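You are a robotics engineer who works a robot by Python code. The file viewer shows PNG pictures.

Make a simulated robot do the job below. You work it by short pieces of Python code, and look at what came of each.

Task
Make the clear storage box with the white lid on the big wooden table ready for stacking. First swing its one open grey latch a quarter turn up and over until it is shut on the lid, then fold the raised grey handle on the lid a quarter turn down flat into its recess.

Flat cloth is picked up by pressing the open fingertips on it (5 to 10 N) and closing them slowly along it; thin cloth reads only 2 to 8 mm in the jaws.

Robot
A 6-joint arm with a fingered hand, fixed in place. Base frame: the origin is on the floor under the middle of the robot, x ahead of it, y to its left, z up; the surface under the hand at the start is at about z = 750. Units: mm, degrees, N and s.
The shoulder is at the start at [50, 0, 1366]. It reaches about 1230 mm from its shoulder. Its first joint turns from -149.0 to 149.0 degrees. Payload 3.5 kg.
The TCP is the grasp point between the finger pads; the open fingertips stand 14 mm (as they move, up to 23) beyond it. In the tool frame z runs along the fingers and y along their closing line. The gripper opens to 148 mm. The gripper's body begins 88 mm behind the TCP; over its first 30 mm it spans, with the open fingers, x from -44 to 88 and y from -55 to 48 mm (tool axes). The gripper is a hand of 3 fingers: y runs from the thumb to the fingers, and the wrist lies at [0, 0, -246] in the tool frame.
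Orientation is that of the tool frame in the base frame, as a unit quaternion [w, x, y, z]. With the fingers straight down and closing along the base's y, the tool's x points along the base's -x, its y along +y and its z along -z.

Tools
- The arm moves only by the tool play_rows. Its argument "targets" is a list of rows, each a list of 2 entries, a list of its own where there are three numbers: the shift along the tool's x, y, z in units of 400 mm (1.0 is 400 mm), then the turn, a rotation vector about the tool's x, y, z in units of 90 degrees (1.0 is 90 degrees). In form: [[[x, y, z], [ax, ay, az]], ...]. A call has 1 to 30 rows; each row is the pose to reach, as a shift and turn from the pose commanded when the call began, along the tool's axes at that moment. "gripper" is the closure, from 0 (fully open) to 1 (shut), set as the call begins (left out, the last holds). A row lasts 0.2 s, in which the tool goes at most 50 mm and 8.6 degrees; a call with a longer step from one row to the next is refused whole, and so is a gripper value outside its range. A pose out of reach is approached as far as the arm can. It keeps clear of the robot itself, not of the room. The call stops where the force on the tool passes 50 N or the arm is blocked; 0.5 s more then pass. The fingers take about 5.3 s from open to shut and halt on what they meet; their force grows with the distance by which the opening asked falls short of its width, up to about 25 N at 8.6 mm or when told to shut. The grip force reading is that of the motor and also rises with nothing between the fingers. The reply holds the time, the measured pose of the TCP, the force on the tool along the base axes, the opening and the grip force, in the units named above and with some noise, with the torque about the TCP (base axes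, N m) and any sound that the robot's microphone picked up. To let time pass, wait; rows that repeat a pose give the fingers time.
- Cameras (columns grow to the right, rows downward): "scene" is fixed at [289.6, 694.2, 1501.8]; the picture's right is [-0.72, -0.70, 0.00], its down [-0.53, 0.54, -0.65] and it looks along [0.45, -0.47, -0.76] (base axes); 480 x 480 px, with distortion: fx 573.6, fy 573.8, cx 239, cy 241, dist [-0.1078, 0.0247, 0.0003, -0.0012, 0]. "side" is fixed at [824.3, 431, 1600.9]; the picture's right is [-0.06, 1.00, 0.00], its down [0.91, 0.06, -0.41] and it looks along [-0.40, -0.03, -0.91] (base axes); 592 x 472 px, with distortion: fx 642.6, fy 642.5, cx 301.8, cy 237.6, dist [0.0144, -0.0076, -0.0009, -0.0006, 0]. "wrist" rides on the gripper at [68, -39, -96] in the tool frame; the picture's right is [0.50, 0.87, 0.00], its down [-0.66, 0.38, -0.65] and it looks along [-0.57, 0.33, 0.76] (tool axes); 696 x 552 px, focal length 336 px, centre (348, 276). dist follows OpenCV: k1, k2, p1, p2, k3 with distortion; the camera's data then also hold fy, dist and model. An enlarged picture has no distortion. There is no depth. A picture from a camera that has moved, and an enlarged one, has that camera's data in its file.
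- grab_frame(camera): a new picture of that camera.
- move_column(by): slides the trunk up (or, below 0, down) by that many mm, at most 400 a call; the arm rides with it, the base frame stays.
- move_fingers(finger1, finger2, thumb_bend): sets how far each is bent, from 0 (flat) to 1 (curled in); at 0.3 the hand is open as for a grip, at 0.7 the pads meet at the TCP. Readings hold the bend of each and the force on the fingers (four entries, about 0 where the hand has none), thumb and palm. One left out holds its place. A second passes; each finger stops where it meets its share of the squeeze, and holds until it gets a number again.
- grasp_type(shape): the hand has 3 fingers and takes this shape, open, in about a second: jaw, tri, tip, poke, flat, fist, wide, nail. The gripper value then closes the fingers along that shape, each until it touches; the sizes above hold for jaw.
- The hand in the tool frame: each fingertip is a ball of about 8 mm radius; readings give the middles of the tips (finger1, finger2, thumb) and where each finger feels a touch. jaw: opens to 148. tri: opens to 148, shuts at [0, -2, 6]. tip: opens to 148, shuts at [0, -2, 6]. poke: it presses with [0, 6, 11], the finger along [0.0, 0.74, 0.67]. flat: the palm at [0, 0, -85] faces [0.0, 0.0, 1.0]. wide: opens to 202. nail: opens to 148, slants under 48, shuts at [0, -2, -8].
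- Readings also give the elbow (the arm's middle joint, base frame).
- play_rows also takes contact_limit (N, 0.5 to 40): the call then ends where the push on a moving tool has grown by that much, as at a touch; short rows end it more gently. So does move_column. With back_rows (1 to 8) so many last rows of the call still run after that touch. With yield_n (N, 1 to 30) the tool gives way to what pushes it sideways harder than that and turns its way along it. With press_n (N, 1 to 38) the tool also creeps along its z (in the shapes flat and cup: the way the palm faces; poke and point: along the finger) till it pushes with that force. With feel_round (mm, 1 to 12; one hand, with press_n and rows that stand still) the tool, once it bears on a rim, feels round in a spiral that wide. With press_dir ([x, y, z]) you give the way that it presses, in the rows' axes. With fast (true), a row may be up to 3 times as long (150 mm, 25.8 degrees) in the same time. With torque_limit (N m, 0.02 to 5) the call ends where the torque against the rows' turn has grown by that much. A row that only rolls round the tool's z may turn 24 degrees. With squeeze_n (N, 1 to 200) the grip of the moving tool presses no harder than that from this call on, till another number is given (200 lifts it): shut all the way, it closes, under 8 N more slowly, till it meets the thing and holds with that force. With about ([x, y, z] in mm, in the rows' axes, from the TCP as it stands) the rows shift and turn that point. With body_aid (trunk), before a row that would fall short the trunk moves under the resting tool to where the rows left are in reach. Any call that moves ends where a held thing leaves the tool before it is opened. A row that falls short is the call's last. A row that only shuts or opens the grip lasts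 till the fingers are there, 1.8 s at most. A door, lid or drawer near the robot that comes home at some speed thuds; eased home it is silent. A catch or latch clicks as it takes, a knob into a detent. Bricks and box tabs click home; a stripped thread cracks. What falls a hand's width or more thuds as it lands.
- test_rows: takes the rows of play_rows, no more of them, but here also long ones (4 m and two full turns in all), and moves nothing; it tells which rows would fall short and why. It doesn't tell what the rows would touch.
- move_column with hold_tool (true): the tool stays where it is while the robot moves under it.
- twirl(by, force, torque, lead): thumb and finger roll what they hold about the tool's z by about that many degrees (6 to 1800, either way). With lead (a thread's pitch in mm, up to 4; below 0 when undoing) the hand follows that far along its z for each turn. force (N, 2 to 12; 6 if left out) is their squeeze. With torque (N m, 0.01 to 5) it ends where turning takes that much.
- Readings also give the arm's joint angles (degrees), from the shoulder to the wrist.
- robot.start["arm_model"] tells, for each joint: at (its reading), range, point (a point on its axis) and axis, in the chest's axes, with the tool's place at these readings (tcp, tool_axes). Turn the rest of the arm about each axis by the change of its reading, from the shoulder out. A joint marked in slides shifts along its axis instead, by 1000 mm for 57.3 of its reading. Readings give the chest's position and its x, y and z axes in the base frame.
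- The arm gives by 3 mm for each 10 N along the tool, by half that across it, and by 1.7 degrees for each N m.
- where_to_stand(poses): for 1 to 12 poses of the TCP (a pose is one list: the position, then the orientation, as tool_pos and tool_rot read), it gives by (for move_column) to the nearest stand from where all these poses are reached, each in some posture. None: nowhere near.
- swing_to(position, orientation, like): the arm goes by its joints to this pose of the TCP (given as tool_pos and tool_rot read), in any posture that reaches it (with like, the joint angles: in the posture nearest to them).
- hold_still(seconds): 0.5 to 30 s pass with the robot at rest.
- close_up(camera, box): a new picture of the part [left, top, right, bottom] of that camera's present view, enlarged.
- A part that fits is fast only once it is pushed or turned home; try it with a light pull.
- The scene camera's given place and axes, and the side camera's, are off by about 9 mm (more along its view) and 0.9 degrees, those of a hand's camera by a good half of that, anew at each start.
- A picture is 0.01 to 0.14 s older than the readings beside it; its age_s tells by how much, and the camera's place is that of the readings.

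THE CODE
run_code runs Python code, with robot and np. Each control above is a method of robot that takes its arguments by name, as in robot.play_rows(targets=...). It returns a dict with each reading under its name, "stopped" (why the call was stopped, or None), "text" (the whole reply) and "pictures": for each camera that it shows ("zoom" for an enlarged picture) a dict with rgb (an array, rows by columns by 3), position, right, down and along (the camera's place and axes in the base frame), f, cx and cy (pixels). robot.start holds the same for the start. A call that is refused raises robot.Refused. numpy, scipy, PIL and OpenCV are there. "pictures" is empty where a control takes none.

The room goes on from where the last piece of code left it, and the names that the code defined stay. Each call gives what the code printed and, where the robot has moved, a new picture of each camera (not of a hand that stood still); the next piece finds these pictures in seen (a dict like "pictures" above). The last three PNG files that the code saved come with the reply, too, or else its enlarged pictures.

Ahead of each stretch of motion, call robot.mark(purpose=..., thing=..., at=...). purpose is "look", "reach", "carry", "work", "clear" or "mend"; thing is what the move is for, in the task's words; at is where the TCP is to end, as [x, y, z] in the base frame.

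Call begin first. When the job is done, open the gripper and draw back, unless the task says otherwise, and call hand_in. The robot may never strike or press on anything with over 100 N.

Request:
begin()

```text
The code runs in /workdir/runs/start0.
time_s: 0.0
tool_pos: [463.9, 313.1, 1120.6]
tool_rot: [0.0, 0.0, 1.0, 0.0]
force: [0.2, -0.4, 0.2]
moment: [0.03, -0.03, -0.03]
opening: 148.0
grip_force: 0.0
shape: jaw
bend: [0.3, 0.3, 0.3]
finger forces: [0.0, 0.1, 0.1, 0.0, 0.0, 0.1]
fingertips: [[70.6, 40.8, 6.7], [-70.7, 41.5, 5.6], [0.5, -81.8, 5.8]]
joint angles: [-37.1, 0.0, 2.3, 2.3, 0.0, -90.0, -52.9]
elbow: [383.4, 252.6, 1365.6]
trunk travel left (down, up): [-881.0, 89.0]
chest position: [0.5, -0.3, 1364.9]
chest axes: [[1.0, 0.0, 0.0], [0.0, 1.0, -0.0001], [0.0, 0.0001, 1.0]]
at 0 s; pictures: scene, wrist, side
```

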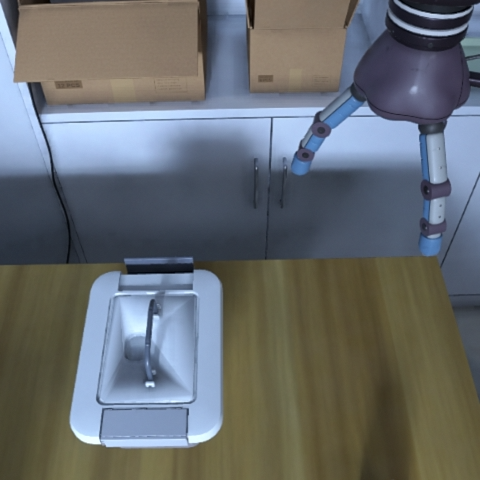

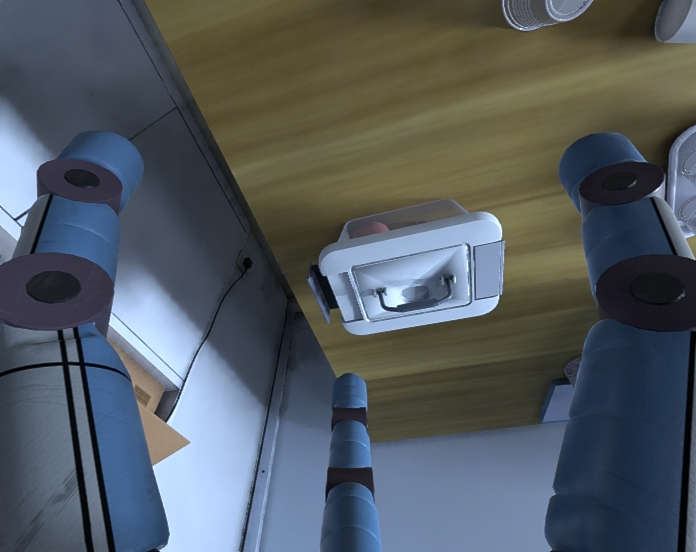

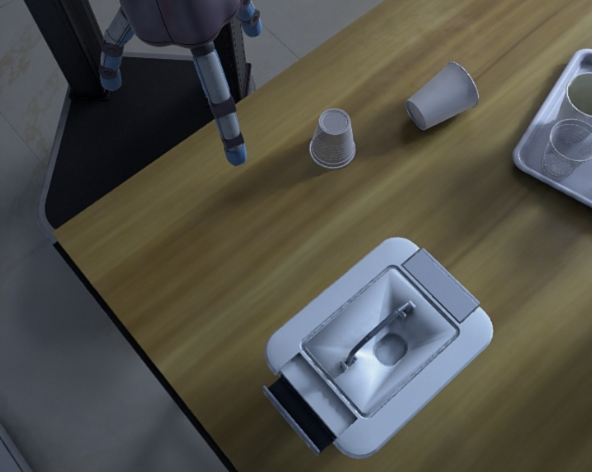

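```python
import cv2, json
from PIL import Image
print(robot.start.keys())
print(robot.start['arm_model'])
for k,v in robot.start['pictures'].items():
    print(k, {a:b for a,b in v.items() if a!='rgb'})
z1=robot.close_up(camera='side', box=[250,225,500,470])
z2=robot.close_up(camera='scene', box=[50,240,260,460])
z3=robot.close_up(camera='wrist', box=[295,180,520,350])
for z in (z1,z2,z3):
    print(z['text']); print({a:b for a,b in z['pictures']['zoom'].items() if a!='rgb'}, z['pictures']['zoom']['rgb'].shape)
```

```text
dict_keys(['stopped', 'text', 'time_s', 'tool_pos', 'tool_rot', 'force', 'moment', 'opening', 'grip_force', 'shape', 'bend', 'finger forces', 'fingertips', 'joint angles', 'elbow', 'trunk travel left (down, up)', 'chest position', 'chest axes', 'pictures', 'arm_model'])
{'at': [-37.08, 0.0, 2.25, 2.25, -0.01, -90.0, -52.92], 'range': [[-147.0, 147.0], [0.0, 0.0], [0.0, 16.0], [0.0, 16.0], [-164.0, 164.0], [-115.0, 115.0], [-172.0, 172.0]], 'point': [[50.1, -0.1, -109.9], [50.1, -0.1, 0.1], [336.7, 216.5, 0.1], [384.0, 252.3, 0.1], [384.0, 252.3, 0.1], [463.8, 312.6, 0.1], [463.8, 312.6, -64.9]], 'axis': [[0.0, 0.0001, -1.0], [0.0, 0.0, 0.0], [0.7978, 0.603, 0.0], [0.7978, 0.603, 0.0], [0.7978, 0.603, 0.0], [0.603, -0.7978, 0.0], [0.0, 0.0, -1.0]], 'slides': [False, False, True, True, False, False, False], 'tcp': [463.8, 312.6, -245.6], 'tool_axes': [[-1.0, -0.0001, 0.0], [-0.0001, 1.0, 0.0], [0.0, 0.0, -1.0]]}
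scene {'position': array([ 289.6,  694.2, 1501.8]), 'right': array([-0.7187, -0.6953,  0.    ]), 'down': array([-0.5263,  0.544 , -0.6535]), 'along': array([ 0.4544, -0.4697, -0.7569]), 'f': 573.6, 'cx': 239.0, 'cy': 241.0, 'fy': 573.8, 'dist': array([-0.1078,  0.0247,  0.0003, -0.0012,  0.    ]), 'model': 'radial', 'age_s': 0.032}
wrist {'position': array([ 395.7,  273. , 1215.7]), 'right': array([-5.002e-01,  8.659e-01,  4.000e-04]), 'down': array([0.6552, 0.3783, 0.6539]), 'along': array([ 0.5661,  0.3274, -0.7566]), 'f': 335.6, 'cx': 348.0, 'cy': 276.0, 'age_s': 0.022}
side {'position': array([ 824.3,  431. , 1600.9]), 'right': array([-0.0633,  0.998 ,  0.    ]), 'down': array([ 0.9122,  0.0578, -0.4057]), 'along': array([-0.4049, -0.0257, -0.914 ]), 'f': 642.6, 'cx': 301.8, 'cy': 237.6, 'fy': 642.5, 'dist': array([ 0.0144, -0.0076, -0.0009, -0.0006,  0.    ]), 'model': 'radial', 'age_s': 0.047}
1.95 times; it has an f, cx and cy of its own
{'position': array([ 824.3,  431. , 1600.9]), 'right': array([-0.0633,  0.998 ,  0.    ]), 'down': array([ 0.9122,  0.0578, -0.4057]), 'along': array([-0.4049, -0.0257, -0.914 ]), 'f': 1250.0, 'cx': 153.6, 'cy': 24.4, 'age_s': 0.047} (476, 592, 3)
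2.13 times; it has an f, cx and cy of its own
{'position': array([ 289.6,  694.2, 1501.8]), 'right': array([-0.7187, -0.6953,  0.    ]), 'down': array([-0.5263,  0.544 , -0.6535]), 'along': array([ 0.4544, -0.4697, -0.7569]), 'f': 1219.6, 'cx': 423.2, 'cy': 2.1, 'age_s': 0.032} (480, 480, 3)
3.09 times; it has an f, cx and cy of its own
{'position': array([ 395.7,  273. , 1215.7]), 'right': array([-5.002e-01,  8.659e-01,  4.000e-04]), 'down': array([0.6552, 0.3783, 0.6539]), 'along': array([ 0.5661,  0.3274, -0.7566]), 'f': 1038.2, 'cx': 163.9, 'cy': 310.0, 'age_s': 0.022} (552, 696, 3)
at 0 s; pictures: 002_zoom.png, 003_zoom.png, 004_zoom.png
```

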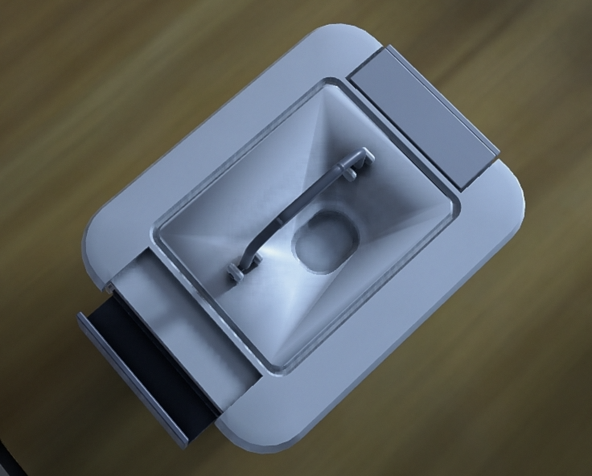

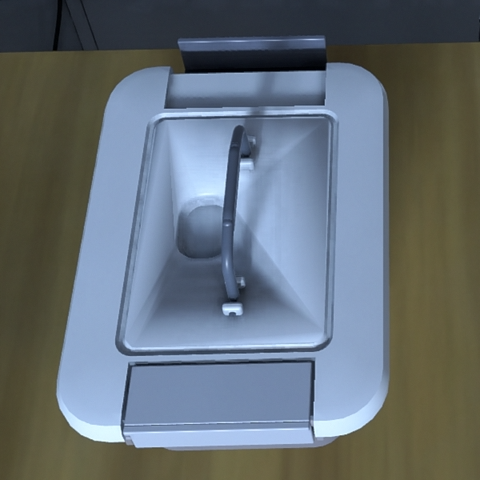

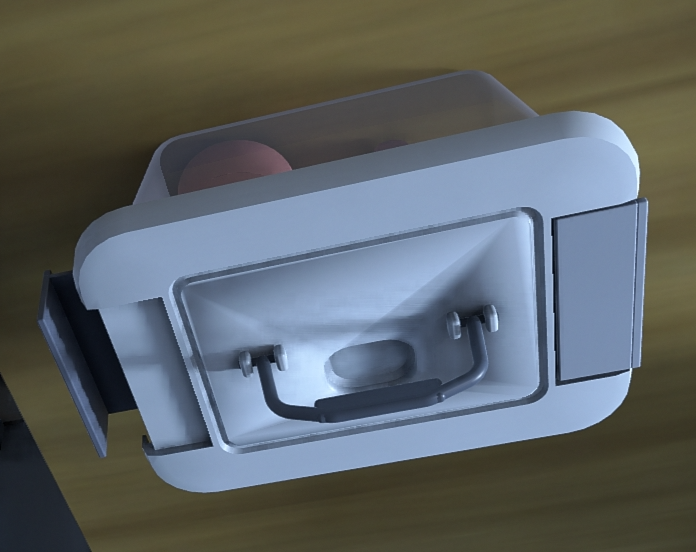

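```python
P0=robot.start['pictures']
Z={}
Z['side_all']=z1['pictures']['zoom'];Z['scene_all']=z2['pictures']['zoom'];Z['wrist_all']=z3['pictures']['zoom']
def zoom(name,cam,box,scale=2,gamma=0.7):
    z=robot.close_up(camera=cam, box=box)['pictures']['zoom']
    z=dict(z)
    im=cv2.resize(z['rgb'],None,fx=scale,fy=scale,interpolation=cv2.INTER_CUBIC)
    im=(255*(im/255.)**gamma).astype(np.uint8)
    z['rgb']=im; z['f']*=scale; z['cx']=(z['cx']+.5)*scale-.5; z['cy']=(z['cy']+.5)*scale-.5
    Z[name]=z
    Image.fromarray(im).save(name+'.png')
    return z
zoom('side_l','side',[250,345,375,465])
zoom('scene_l','scene',[110,230,210,330])
zoom('wrist_l','wrist',[295,250,395,340],scale=1.5)
```

```text
at 0 s; pictures: side_l.png, scene_l.png, wrist_l.png
```

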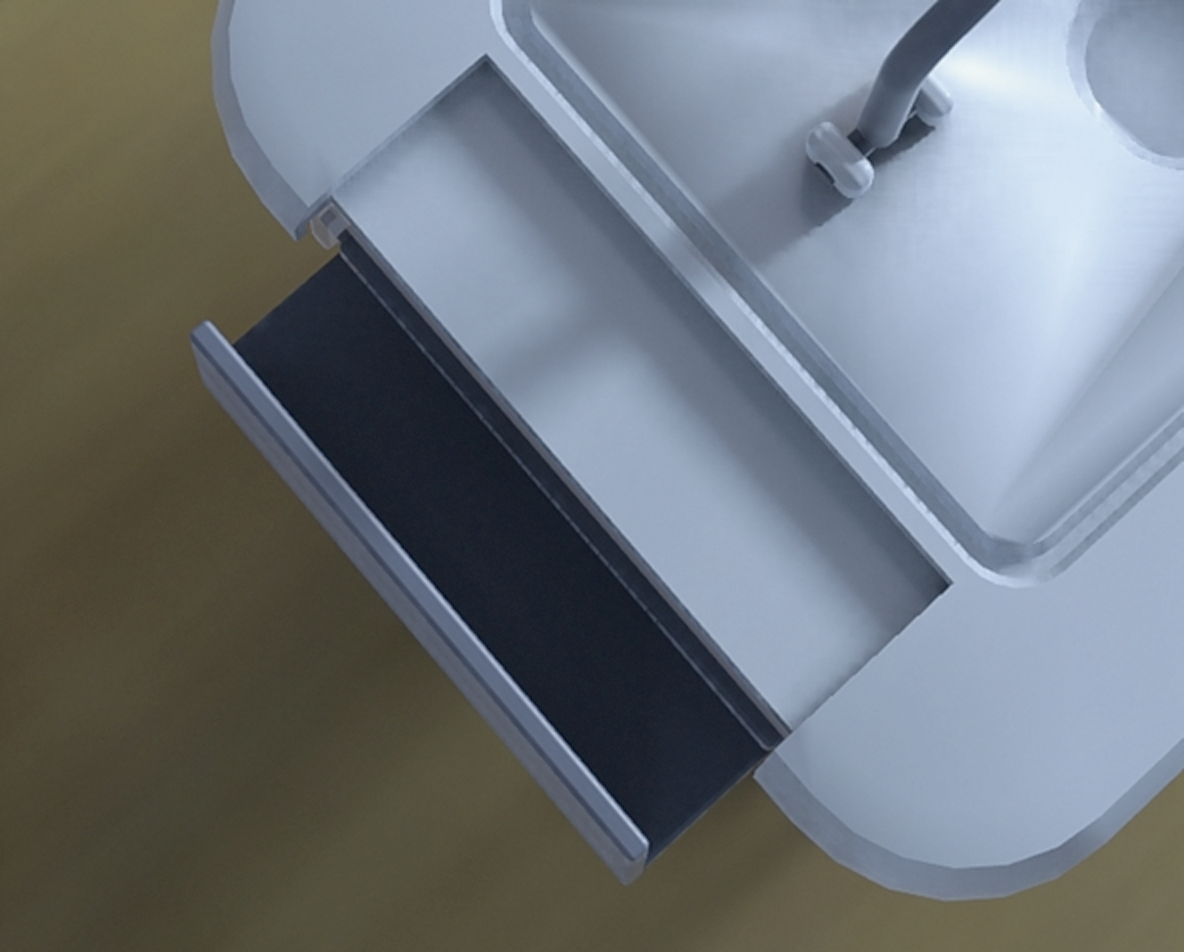

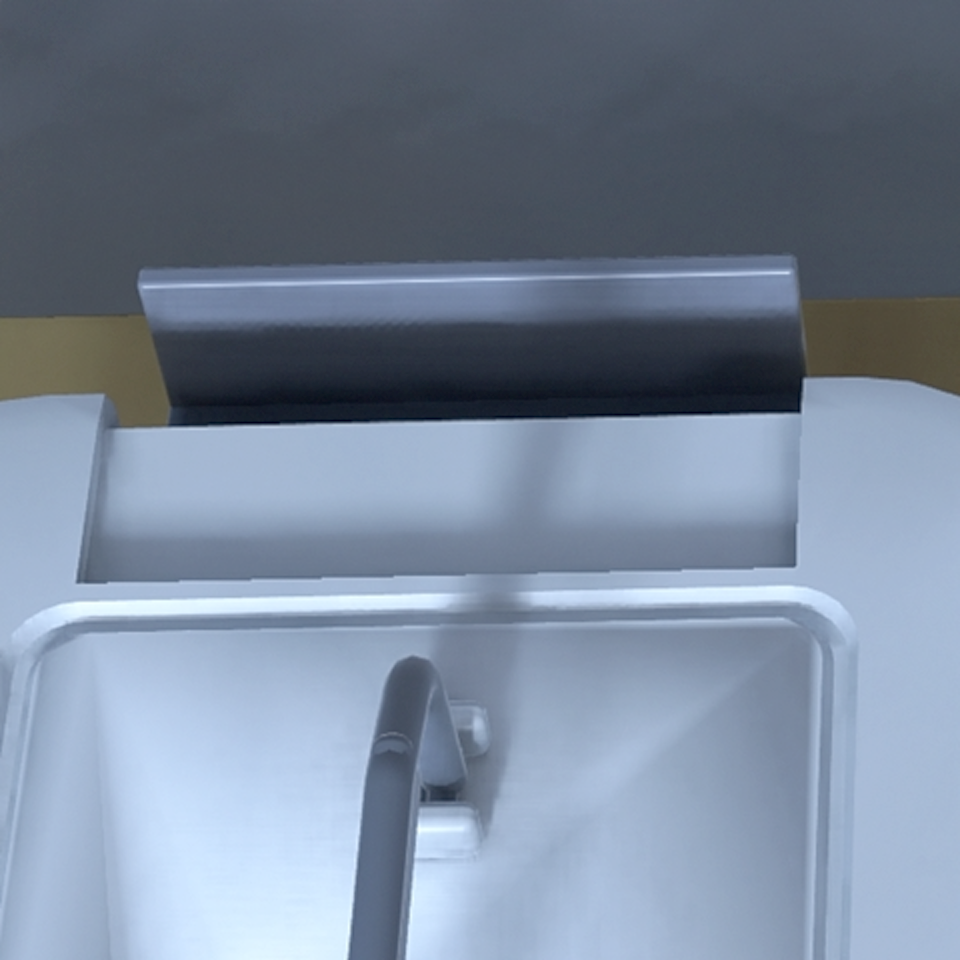

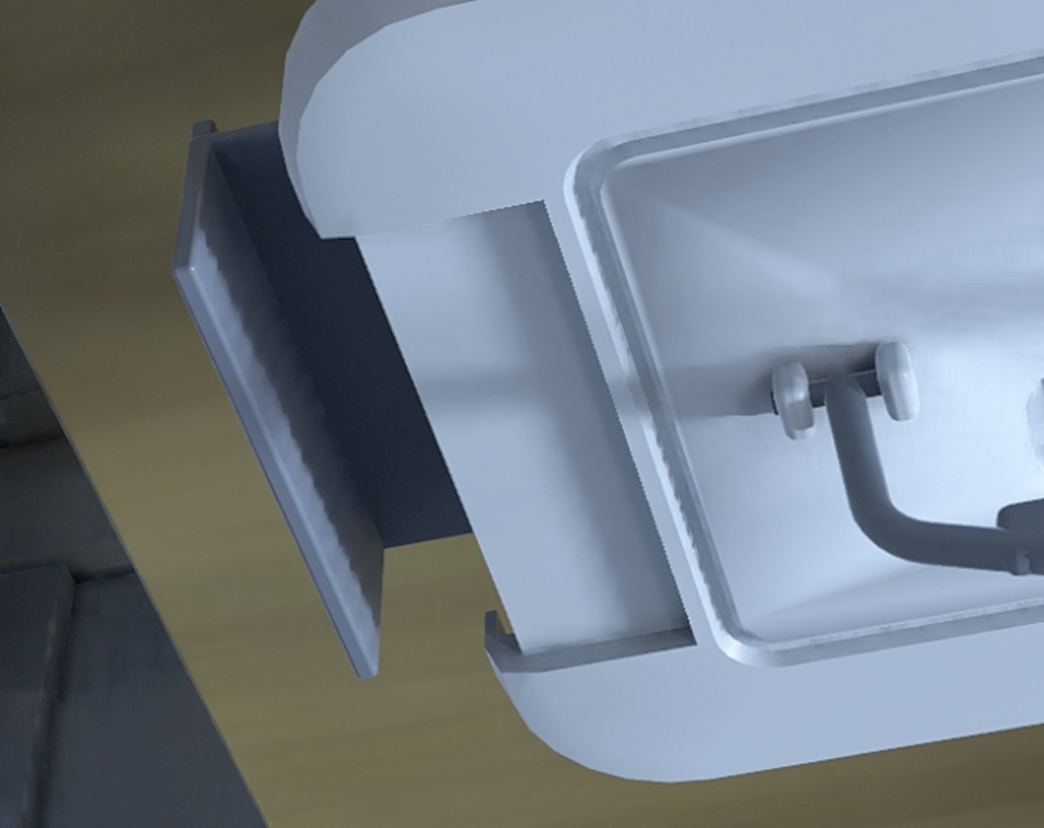

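```python
zoom('side_c','side',[380,235,500,345])
zoom('scene_c','scene',[90,360,205,460])
zoom('wrist_c','wrist',[425,225,520,315],scale=1.5)
```

```text
at 0 s; pictures: side_c.png, scene_c.png, wrist_c.png
```

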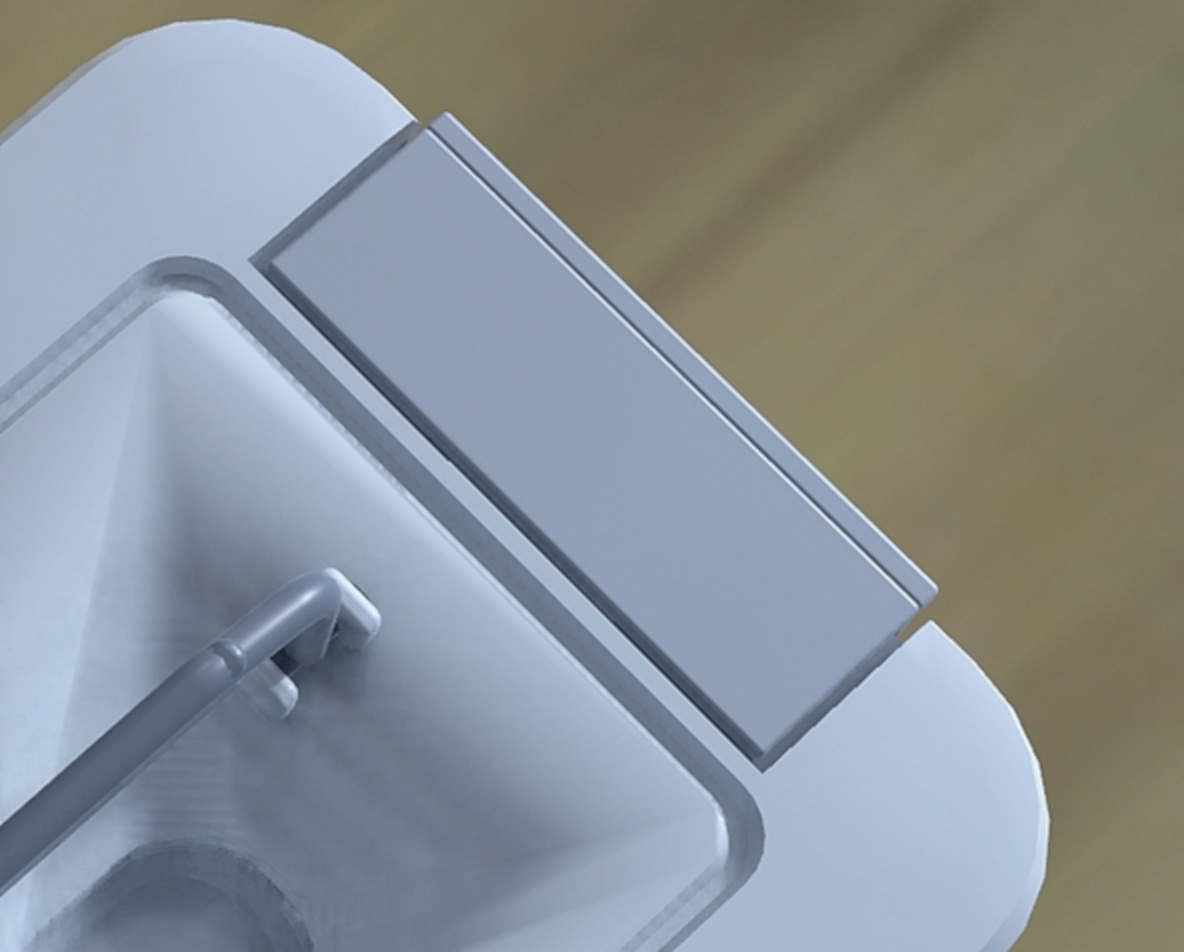

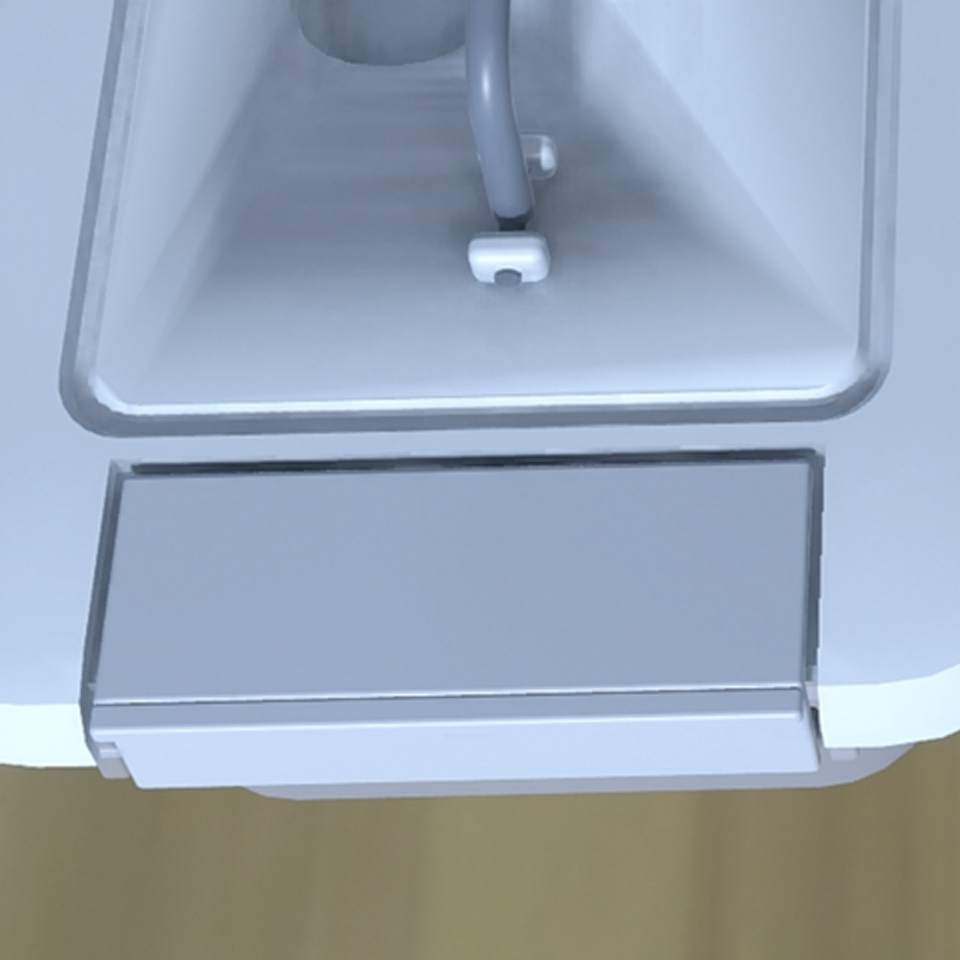

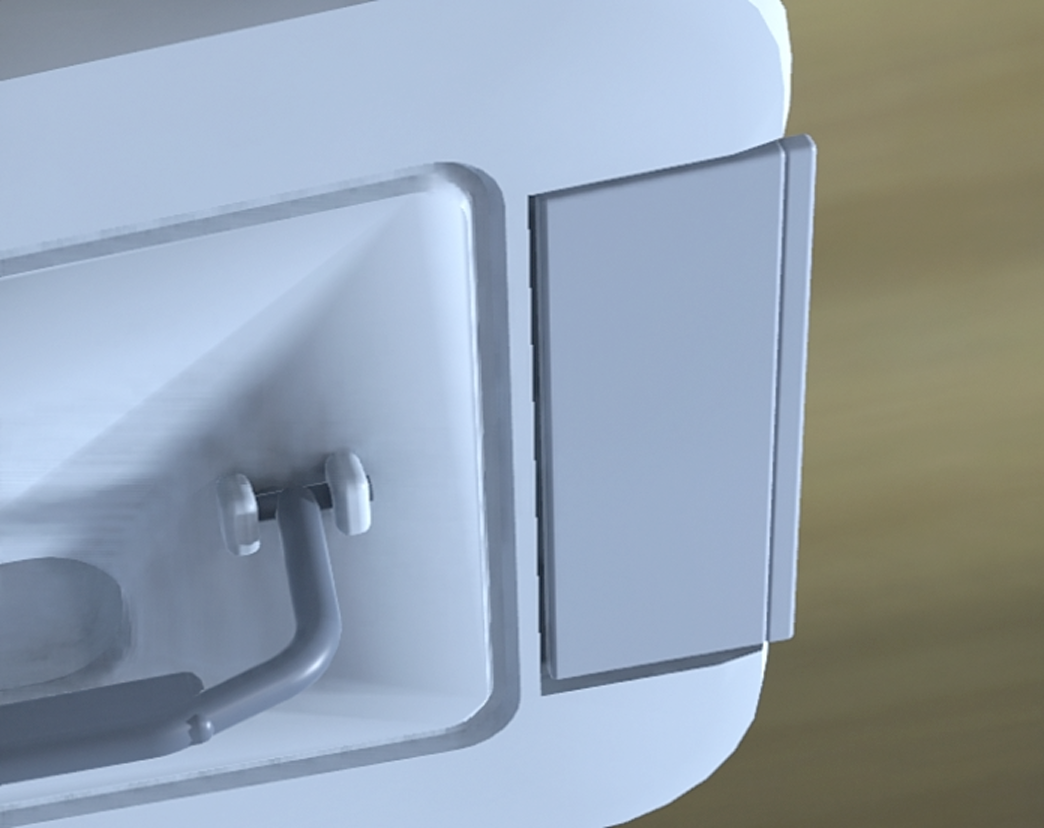

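```python
zoom('side_h','side',[320,285,435,385])
zoom('scene_h','scene',[95,285,205,400])
zoom('wrist_h','wrist',[360,245,470,325],scale=1.5)
```

```text
at 0 s; pictures: side_h.png, scene_h.png, wrist_h.png
```

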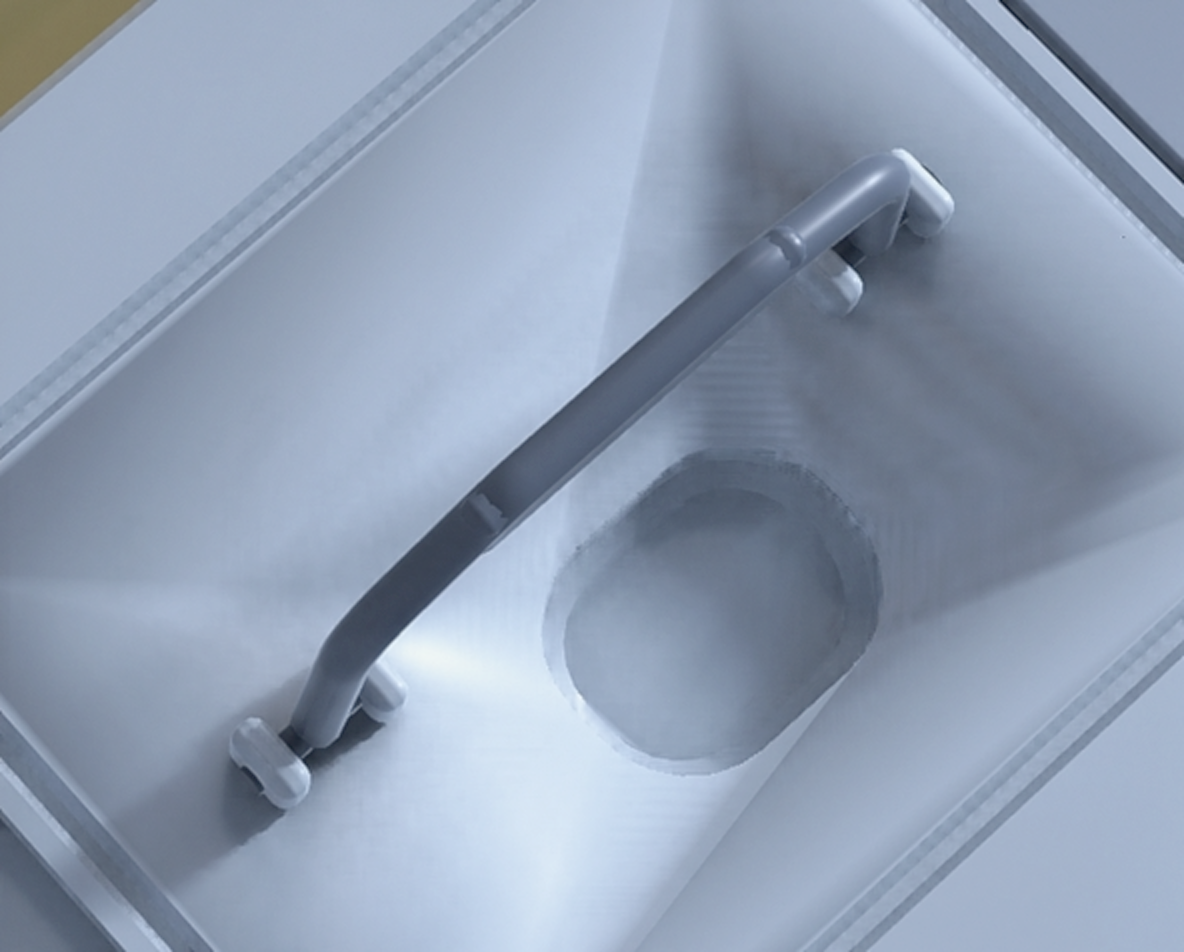

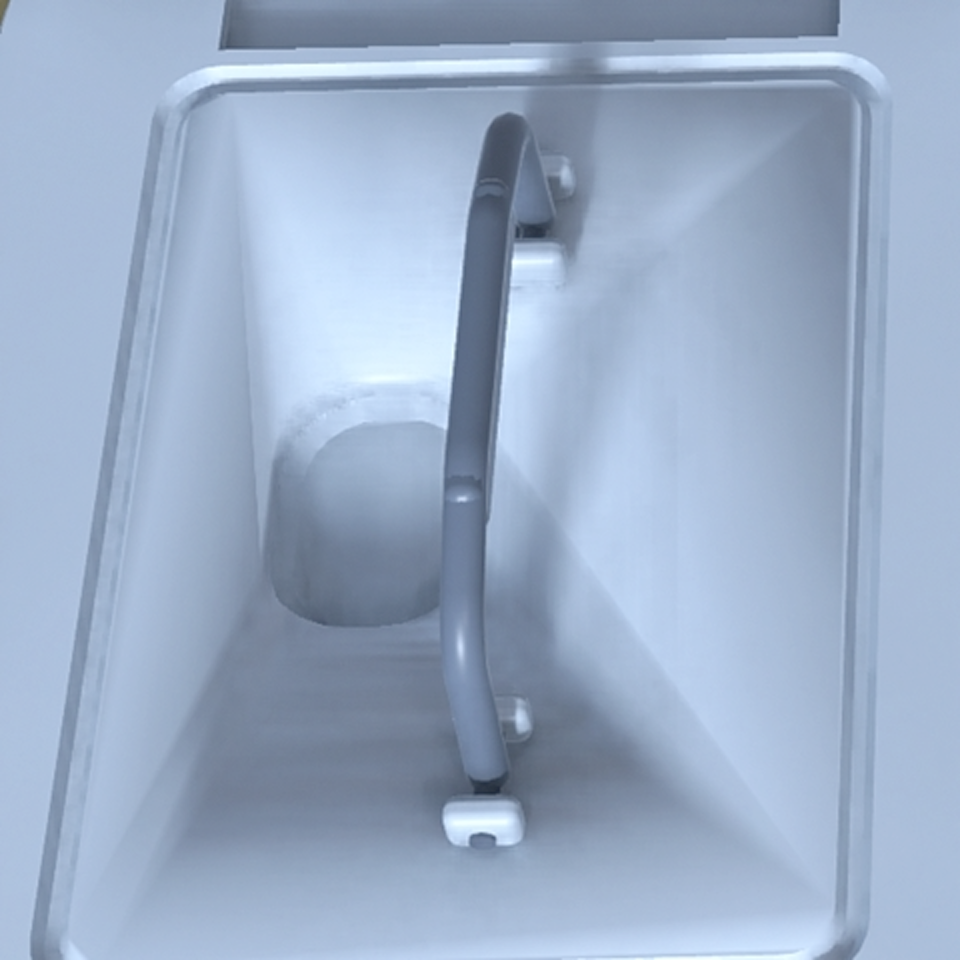

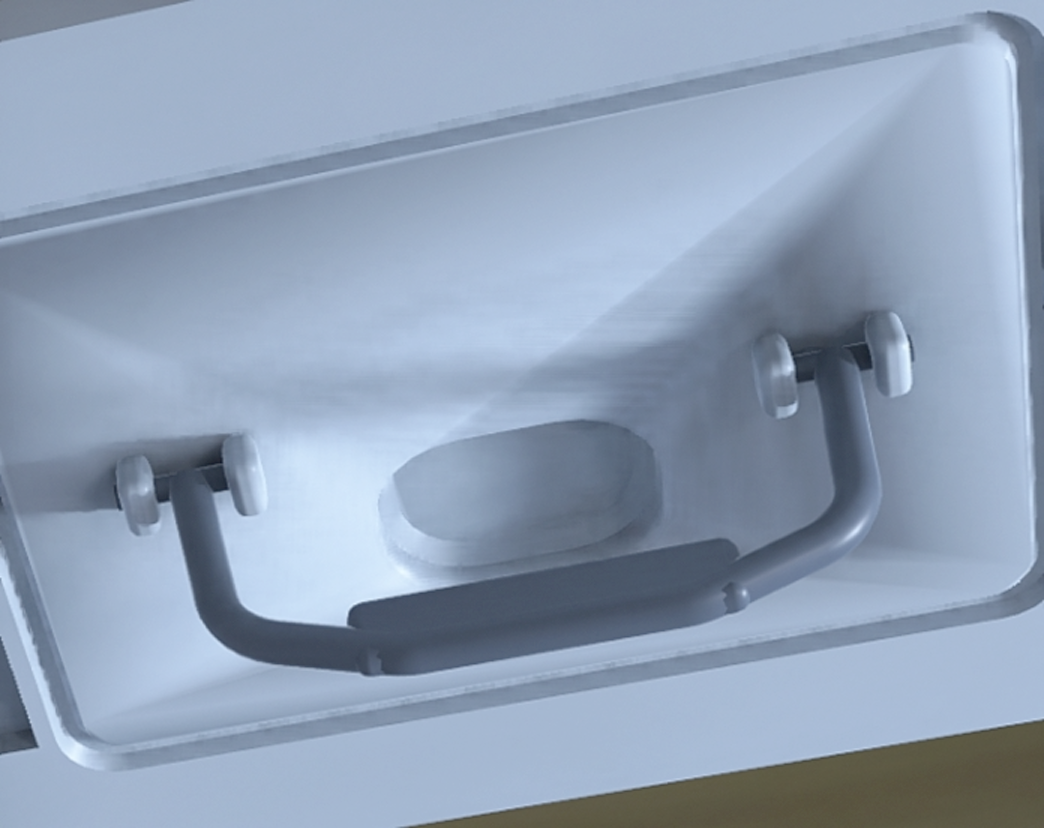

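```python
zoom('side_f','side',[85,0,285,180])
zoom('scene_f','scene',[275,95,460,280])
```

```text
at 0 s; pictures: side_f.png, scene_f.png
```

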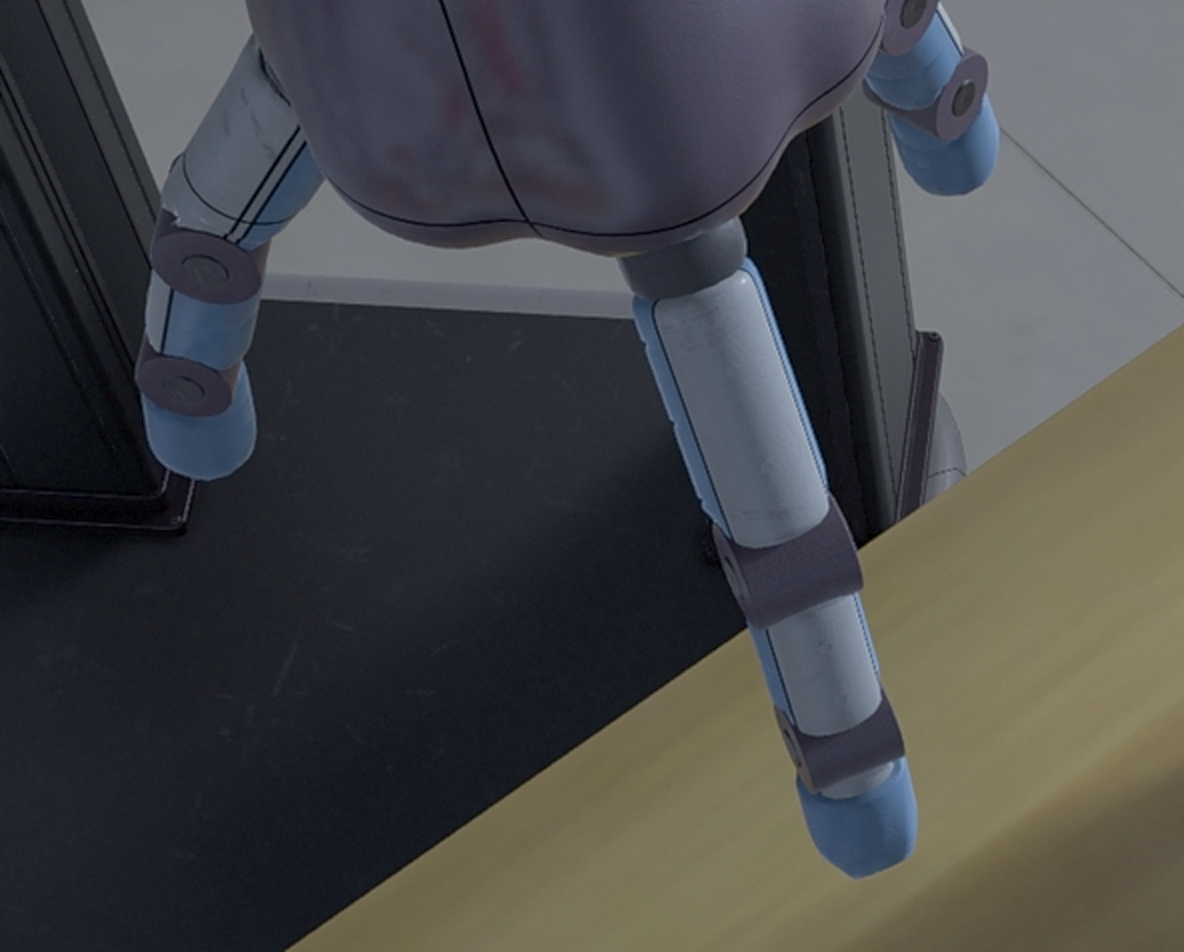

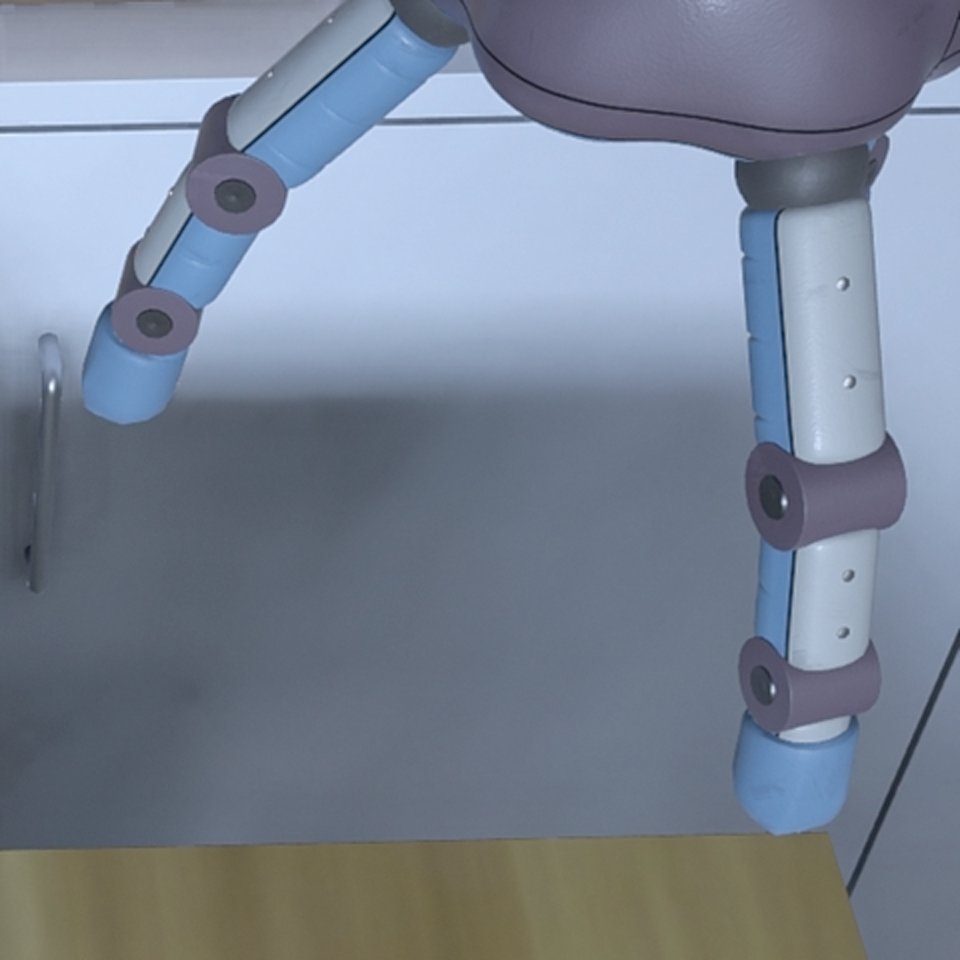

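```python
from scipy.spatial.transform import Rotation as Ro
from scipy.optimize import least_squares
np.set_printoptions(precision=1,suppress=True,linewidth=160)
def q2R(q): return Ro.from_quat([q[1],q[2],q[3],q[0]]).as_matrix()
def R2q(R):
    q=Ro.from_matrix(R).as_quat(); return [float(q[3]),float(q[0]),float(q[1]),float(q[2])]
Z['wrist_0']=P0['wrist']
def proj(c,p,d=np.zeros(6)):
    R=np.array([c['right'],c['down'],c['along']])
    v=R@(np.asarray(p,float)-c['position'])
    v=Ro.from_rotvec(np.radians(d[3:])).as_matrix()@(v-d[:3])
    return np.array([c['f']*v[0]/v[2]+c['cx'],c['f']*v[1]/v[2]+c['cy']])
obs={
'A_N':{'side_l':(487,54),'scene_l':(797,566),'wrist_l':(544,200)},
'A_F':{'side_l':(952,583),'scene_l':(77,583),'wrist_l':(696,644)},
'B_N':{'side_l':(309,207),'scene_l':(803,378),'wrist_l':(322,238)},
'B_F':{'side_l':(769,752),'scene_l':(104,394),'wrist_l':(499,671)},
'L_N':{'side_l':(202,327),'scene_l':(792,263),'wrist_l':(183,271)},
'L_F':{'side_l':(639,851),'scene_l':(142,277),'wrist_l':(367,675)},
'C_N':{'side_c':(248,259),'scene_c':(825,450),'wrist_c':(528,196)},
'C_F':{'side_c':(763,772),'scene_c':(110,461),'wrist_c':(542,695)},
'D_N':{'side_c':(447,113),'scene_c':(803,712),'wrist_c':(814,136)},
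'D_F':{'side_c':(938,587),'scene_c':(91,730),'wrist_c':(793,637)},
'H1':{'side_h':(485,512),'scene_h':(490,192),'wrist_h':(370,660)},
'H2':{'side_h':(788,248),'scene_h':(463,495),'wrist_h':(736,596)},
'P2':{'side_h':(930,177),'scene_h':(482,841),'wrist_h':(910,348)},
'P1':{'side_h':(251,781),'wrist_h':(118,497)},
}
tp=np.array(robot.start['tool_pos']);tR=q2R(robot.start['tool_rot'])
tips=[tp+tR@np.array(t) for t in [[71,41,6],[-71,41,6],[0,-82,6]]]
for t in tips:
    print(t,[ (n,proj(Z[n],t)) for n in ('side_f','scene_f','wrist_0')])
def tri(o,D=None):
    f=lambda p: np.concatenate([(proj(Z[n],p,D[n.split('_')[0]] if D else np.zeros(6))-uv)/Z[n]['f']*700 for n,uv in o.items()])
    r=least_squares(f,[650,450,880]); return r.x,r.fun
for k,o in obs.items(): print(k,*tri(o))
```

```text
[ 392.9  354.1 1114.6] [('side_f', array([939. , 156.1])), ('scene_f', array([756.8, 836.1])), ('wrist_0', array([584.8, 152.7]))]
[ 534.9  354.1 1114.6] [('side_f', array([857. , 827.1])), ('scene_f', array([126.9, 444.3])), ('wrist_0', array([349. , 378.9]))]
[ 463.9  231.1 1114.6] [('side_f', array([199.1, 438.8])), ('scene_f', array([782.6, 313.1])), ('wrist_0', array([114.8, 152.6]))]
A_N [645.1 415.1 877. ] [-1.5 -1.1  0.1  4.5 -1.5  2.1]
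A_F [716.1 485.1 876.1] [-0.6  0.2  1.4  3.5 -1.1  2.1]
B_N [668.8 391.3 875.6] [-1.5 -0.8  0.6  5.1 -1.5  2.4]
B_F [740.  461.1 874.6] [-0.3  0.3  1.8  4.1 -1.3  2.4]
L_N [686.4 377.2 873.7] [-1.7 -0.7  0.6  5.4 -1.4  2.5]
L_F [753.8 443.6 872.8] [-0.9  0.3  1.7  4.6 -1.2  2.6]
C_N [530.3 530.8 875.2] [-1.  -1.  -1.   0.6 -0.3  0.1]
C_F [600.9 601.3 874.5] [-0.1 -0.2  0.3  0.8 -0.5  0.6]
D_N [504.8 558.5 873.3] [-1.7 -1.5 -1.   1.4 -0.6  0.6]
D_F [572.6 626.5 873.6] [-0.  -0.4 -0.   0.4 -0.4  0.3]
H1 [637.7 488.  919.3] [-1.3 -0.1  1.   3.5 -0.9  2. ]
H2 [603.3 523.1 918.5] [-0.6 -0.7  0.3  2.1 -0.9  1.2]
P2 [580.  545.7 878.3] [-0.9 -0.7  0.   1.6 -0.7  0.9]
P1 [660.6 465.7 876.7] [-0.1  0.1  0.1  0. ]
at 0 s; pictures: none, as the robot has not moved
```

```python
tipobs=[(0,'side_f',(950,156)),(1,'side_f',(861,830)),(2,'side_f',(201,437)),(0,'scene_f',(790,788)),(1,'scene_f',(127,385))]
cams=['side','scene','wrist']
keys=list(obs)
def unpack(x):
    D={c:x[6*i:6*i+6] for i,c in enumerate(cams)}
    Pp={k:x[18+3*i:21+3*i] for i,k in enumerate(keys)}
    return D,Pp
def res(x):
    D,Pp=unpack(x); r=[]
    for k,o in obs.items():
        for n,uv in o.items(): r+=list((proj(Z[n],Pp[k],D[n.split('_')[0]])-uv)/3.)
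    for i,n,uv in tipobs: r+=list((proj(Z[n],tips[i],D[n.split('_')[0]])-uv)/10.)
    for c in cams:
        s=.55 if c=='wrist' else 1
        r+=list(D[c]/np.array([5,5,8,.55,.55,.55])/s)
    zs=[Pp[k][2] for k in ('A_N','A_F','C_N','C_F')]
    r+=list((np.array(zs)-np.mean(zs))/.3)
    return np.array(r)
x0=np.concatenate([np.zeros(18)]+[tri(obs[k])[0] for k in keys])
s=least_squares(res,x0); D,Pp=unpack(s.x)
print(s.cost,D); print(s.fun)
cov=np.linalg.inv(s.jac.T@s.jac); print(np.sqrt(np.diag(cov))[18:24])
O=np.mean([Pp[k] for k in ('A_N','A_F','C_N','C_F')],0)
u=(Pp['A_N']+Pp['A_F']-Pp['C_N']-Pp['C_F']);u[2]=0;u/=np.linalg.norm(u)
v=np.cross([0,0,1],u); B=np.array([u,v,[0,0,1]]).T
print(O,np.degrees(np.arctan2(u[1],u[0])),v)
for k in keys: print(k,Pp[k],B.T@(Pp[k]-O))
def ray(n,uv):
    c=Z[n]; d=D[n.split('_')[0]]
    R=np.array([c['right'],c['down'],c['along']])
    w=np.array([(uv[0]-c['cx'])/c['f'],(uv[1]-c['cy'])/c['f'],1])
    w=Ro.from_rotvec(np.radians(d[3:])).as_matrix().T@w
    return c['position']+R.T@d[:3], R.T@w
def onplane(n,uv,ax,val):
    o,w=ray(n,uv); o=B.T@(o-O); w=B.T@w
    return o+w*(val-o[ax])/w[ax]
print('latch N end profile')
for uv in [(183,271),(192,139),(212,140),(195,123),(212,121),(277,121)]: print(uv,onplane('wrist_l',uv,1,-47.5))
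print('F end inner corner',onplane('wrist_l',(384,548),1,47.5),onplane('wrist_l',(472,532),1,47.5), onplane('scene_l',(172,408),1,47.5))
print('hinge', onplane('side_l',(340,254),1,-47.5),onplane('side_l',(234,345),1,-47.5), onplane('side_l',(326,225),1,-52))
print('closed bottom', onplane('scene_c',(138,787),1,47.5),onplane('scene_c',(818,768),1,-47.5))
```

```text
12.131155197247729 {'side': array([ 0.8, -0.3, -2.3,  0. ,  0.1,  0.2]), 'scene': array([ 0.4,  0.4, 15.6,  0.8,  0.1, -0.5]), 'wrist': array([ 0.9, -1.3,  0. , -0.1,  0. ,  0.1])}
[-0.2 -0.3 -0.6  0.5 -0.5 -0.1  0.  -0.  -0.1 -0.2  0.1 -0.1  0.1 -0.   0.1  0.2 -0.2  0.2  0.7  0.2  0.5 -0.2 -0.3 -0.1 -0.5 -0.1 -0.2  0.2  0.2  0.1 -0.3
 -0.  -0.1  0.2  0.1  0.2  0.8  0.1 -0.1 -1.5  0.7 -0.8  0.2  0.3  0.1 -0.1  0.2 -0.3 -1.1 -0.5 -0.   1.3 -0.5  1.2  0.1  0.   0.1  0.  -0.   0.1 -0.5  0.4
  0.3  0.2  0.6  0.3  0.5 -0.3 -0.4 -0.6 -0.3 -0.7  0.   0.1  0.2 -0.   0.1  0.   0.  -0.  -0.  -0.  -0.4  0.5  0.  -0.1  0.7  0.2 -0.1 -0.3  0.8  0.2  0.2
 -0.1 -0.3  0.   0.2  0.4  0.1  0.1  2.   1.5  0.1 -0.9  0.3 -0.5  0.  -0.5  0.   0.3  0.2 -0.  -0.3  0.1]
[1.9 1.6 3.  2.4 2.  3. ]
[621.9 509.8 870.5] -45.074159244572044 [ 0.7  0.7 -0. ]
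A_N [644.7 416.7 870.5] [ 82.  -49.7   0.1]
A_F [715.1 486.8 870.4] [82.1 49.7 -0. ]
B_N [668.5 392.8 869.2] [115.7 -49.7  -1.3]
B_F [739.3 462.7 868.6] [116.2  49.8  -1.9]
L_N [686.2 378.6 867.2] [138.3 -47.1  -3.3]
L_F [753.3 445.2 866.7] [138.5  47.3  -3.7]
C_N [528.8 532.9 870.4] [-82.1 -49.7  -0.1]
C_F [599.2 602.9 870.5] [-82.   49.7   0. ]
D_N [503.6 560.6 869. ] [-119.6  -48.    -1.5]
D_F [570.9 627.9 870.1] [-119.6   47.2   -0.3]
H1 [636.4 489.8 914.6] [24.4 -3.9 44.2]
H2 [601.9 524.8 914. ] [-24.8  -3.7  43.5]
P2 [578.6 547.6 873.7] [-57.4  -4.    3.3]
P1 [659.8 466.4 873.4] [57.5 -3.9  2.9]
latch N end profile
(183, 271) [138.2 -47.5  -2.9]
(192, 139) [139.8 -47.5 -34.9]
(212, 140) [136.4 -47.5 -33.6]
(195, 123) [139.7 -47.5 -38.9]
(212, 121) [136.8 -47.5 -38.5]
(277, 121) [125.7 -47.5 -35. ]
F end inner corner [136.9  47.5 -33.1] [120.8  47.5 -33. ] [137.3  47.5 -33.6]
hinge [113.1 -47.5 -34.2] [133.8 -47.5 -34. ] [112.  -52.  -33.2]
closed bottom [-115.6   47.5  -32.3] [-115.2  -47.5  -32.3]
at 0 s; pictures: none, as the robot has not moved
```

```python
def b2w(p): return O+B@np.asarray(p,float)
def w2b(p): return B.T@(np.asarray(p,float)-O)
p,r=tri({'side_h':(712,612),'scene_h':(385,503),'wrist_h':(520,503)},D); print('dimple',w2b(p),r)
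p,r=tri({'side_c':(155,300),'scene_c':(850,378),'wrist_c':(455,195)},D); print('recess corner',w2b(p),r)
p,r=tri({'side_l':(1010,540),'scene_l':(50,645),'wrist_l':(755,638)},D); print('recess corner',w2b(p),r)
def Rtool(ydir,tilt=0):
    y=np.array(ydir,float);y/=np.linalg.norm(y); z=np.array([0,0,-1.]); x=np.cross(y,z)
    return np.array([x,y,z]).T@Ro.from_rotvec([np.radians(tilt),0,0]).as_matrix()
RL=Rtool(-u); RH=Rtool(v)
def rows_from(p0,R0,poses):
    return [[list(map(float,R0.T@(p-p0)/400)),list(map(float,np.degrees(Ro.from_matrix(R0.T@R).as_rotvec())/90))] for p,R in poses]
poses=[(b2w([165,0,-5]),RL),(b2w([95,0,15]),RL),(b2w([0,-25,50]),RH),(b2w([0,35,20]),RH)]
print(robot.where_to_stand(poses=[list(map(float,p))+R2q(R) for p,R in poses])['text'])
print(robot.test_rows(targets=rows_from(tp,tR,poses))['text'])
print(robot.test_rows(targets=rows_from(tp,tR,[(tp+[0,0,-d],tR) for d in (10,20,30,40,50,60,80,100)]))['text'])
print(robot.test_rows(targets=rows_from(tp,tR,[(tp+[0,0,d],tR) for d in (10,20,30,40,50,60,80)]))['text'])
```

```text
dimple [ 0.1 16.6 -1.5] [-0.2 -0.6 -0.9 -0.3 -0.1 -0.4]
recess corner [-71.4 -52.9   0.1] [ 3.2 -1.4  0.1 -0.9 -1.3 -0.7]
recess corner [72.2 51.3 -0.3] [ 0.2  0.6  0.9 -0.2  0.4  0.1]
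by: None
would fall short: row 1, 2, 3, 4 (row 1: the arm can't take that pose from this posture; short by 382.0 mm and 44.0 degrees; no clear posture reaches the last pose from here; with body_aid the robot looks for a place from which the rows are in reach)
fingertips at the last pose, as now bent (base frame): [[625.0, 613.0, 884.0], [726.0, 513.0, 884.0], [589.0, 476.0, 884.0]]
would fall short: row 1, 2, 3, 4, 5, 6, 7, 8 (row 1: the arm can't take that pose from this posture; short by 10.0 mm and 0.0 degrees; the last pose is in reach with the trunk moved by -100.0 mm; with body_aid the robot looks for a place from which the rows are in reach)
fingertips at the last pose, as now bent (base frame): [[393.0, 354.0, 1014.0], [535.0, 354.0, 1014.0], [464.0, 231.0, 1014.0]]
would fall short: row 1, 2, 3, 4, 5, 6, 7 (row 1: the arm can't take that pose from this posture; short by 10.0 mm and 0.0 degrees; no clear posture reaches the last pose from here; with body_aid the robot looks for a place from which the rows are in reach)
fingertips at the last pose, as now bent (base frame): [[393.0, 354.0, 1194.0], [535.0, 354.0, 1194.0], [464.0, 231.0, 1194.0]]
at 0 s; pictures: scene, wrist, side
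```

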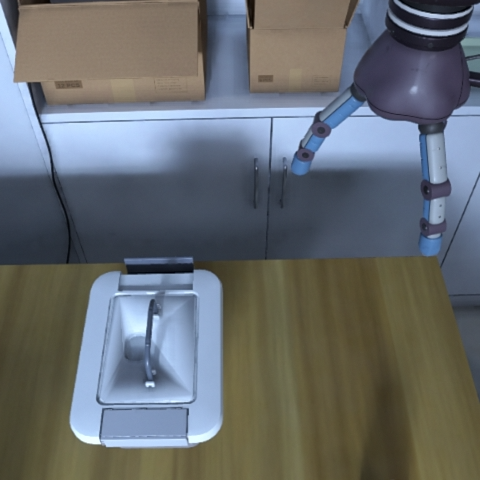

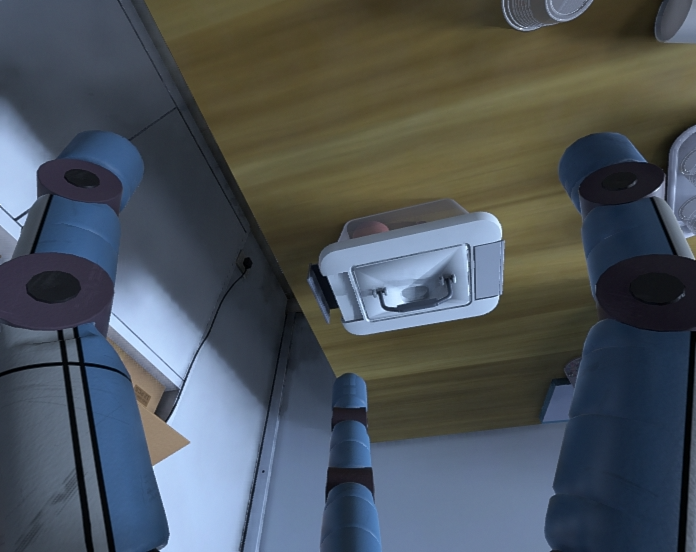

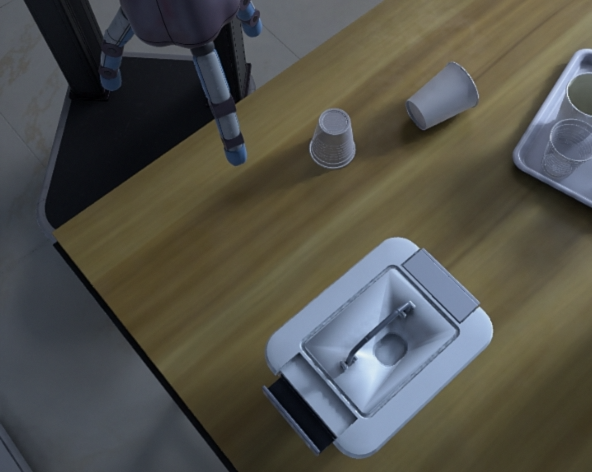

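```python
LW=245.6
def Rt(alpha,phi=25):
    a=np.radians(alpha);f=np.radians(phi); ez=np.array([0,0,1.])
    z=np.sin(a)*v-np.cos(a)*ez
    y=np.cos(f)*(-u)+np.sin(f)*(-np.cos(a)*v-np.sin(a)*ez)
    return np.array([np.cross(y,z),y,z]).T
TIP=np.array([0,0,6.])
zw0=tp[2]+LW
R1=Rt(20)
pre=b2w([168,0,-12])-R1@TIP
W0=tp-tR[:,2]*LW; W1=pre-R1[:,2]*LW; print(W0,W1)
rv=Ro.from_matrix(tR.T@R1).as_rotvec(); print(np.degrees(np.linalg.norm(rv)))
def approach(n=14):
    out=[]
    for i in range(1,n+1):
        s=i/n; s=s*s*(3-2*s)
        R=tR@Ro.from_rotvec(rv*s).as_matrix()
        p=tp+(pre-tp)*s; p[2]=zw0+R[2,2]*LW
        out.append((p,R))
    return out
print(robot.test_rows(targets=rows_from(tp,tR,approach()))['text'])
from scipy.optimize import brentq
def pose_for(tipb,zw,phi=25):
    t=b2w(tipb)
    a=brentq(lambda a: zw+(Rt(a,phi)@(TIP+[0,0,LW]))[2]-t[2],3,80)
    R=Rt(a,phi); return t-R@TIP,R
ps=[pose_for(q,W1[2]) for q in ([168,0,-12],[149,0,-11],[125,0,10],[93,0,8],[60,-30,30],[0,-25,41],[0,34,15])]
print(robot.where_to_stand(poses=[list(map(float,p))+R2q(R) for p,R in ps])['text'], W1[2]-zw0)
print(robot.test_rows(targets=rows_from(tp,tR,approach()+[(p+[0,0,zw0-W1[2]],R) for p,R in ps]))['text'])
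```

```text
[ 463.9  313.1 1366.2] [ 679.7  330.1 1094.9]
72.37819659587855
every row is in reach
fingertips at the last pose, as now bent (base frame): [[681.0, 341.0, 1101.0], [724.0, 469.0, 1145.0], [816.0, 361.0, 1141.0]]
by: None -271.31895313219366
every row is in reach
fingertips at the last pose, as now bent (base frame): [[593.0, 490.0, 1111.0], [626.0, 609.0, 1182.0], [719.0, 501.0, 1176.0]]
at 0 s; pictures: scene, wrist, side
```

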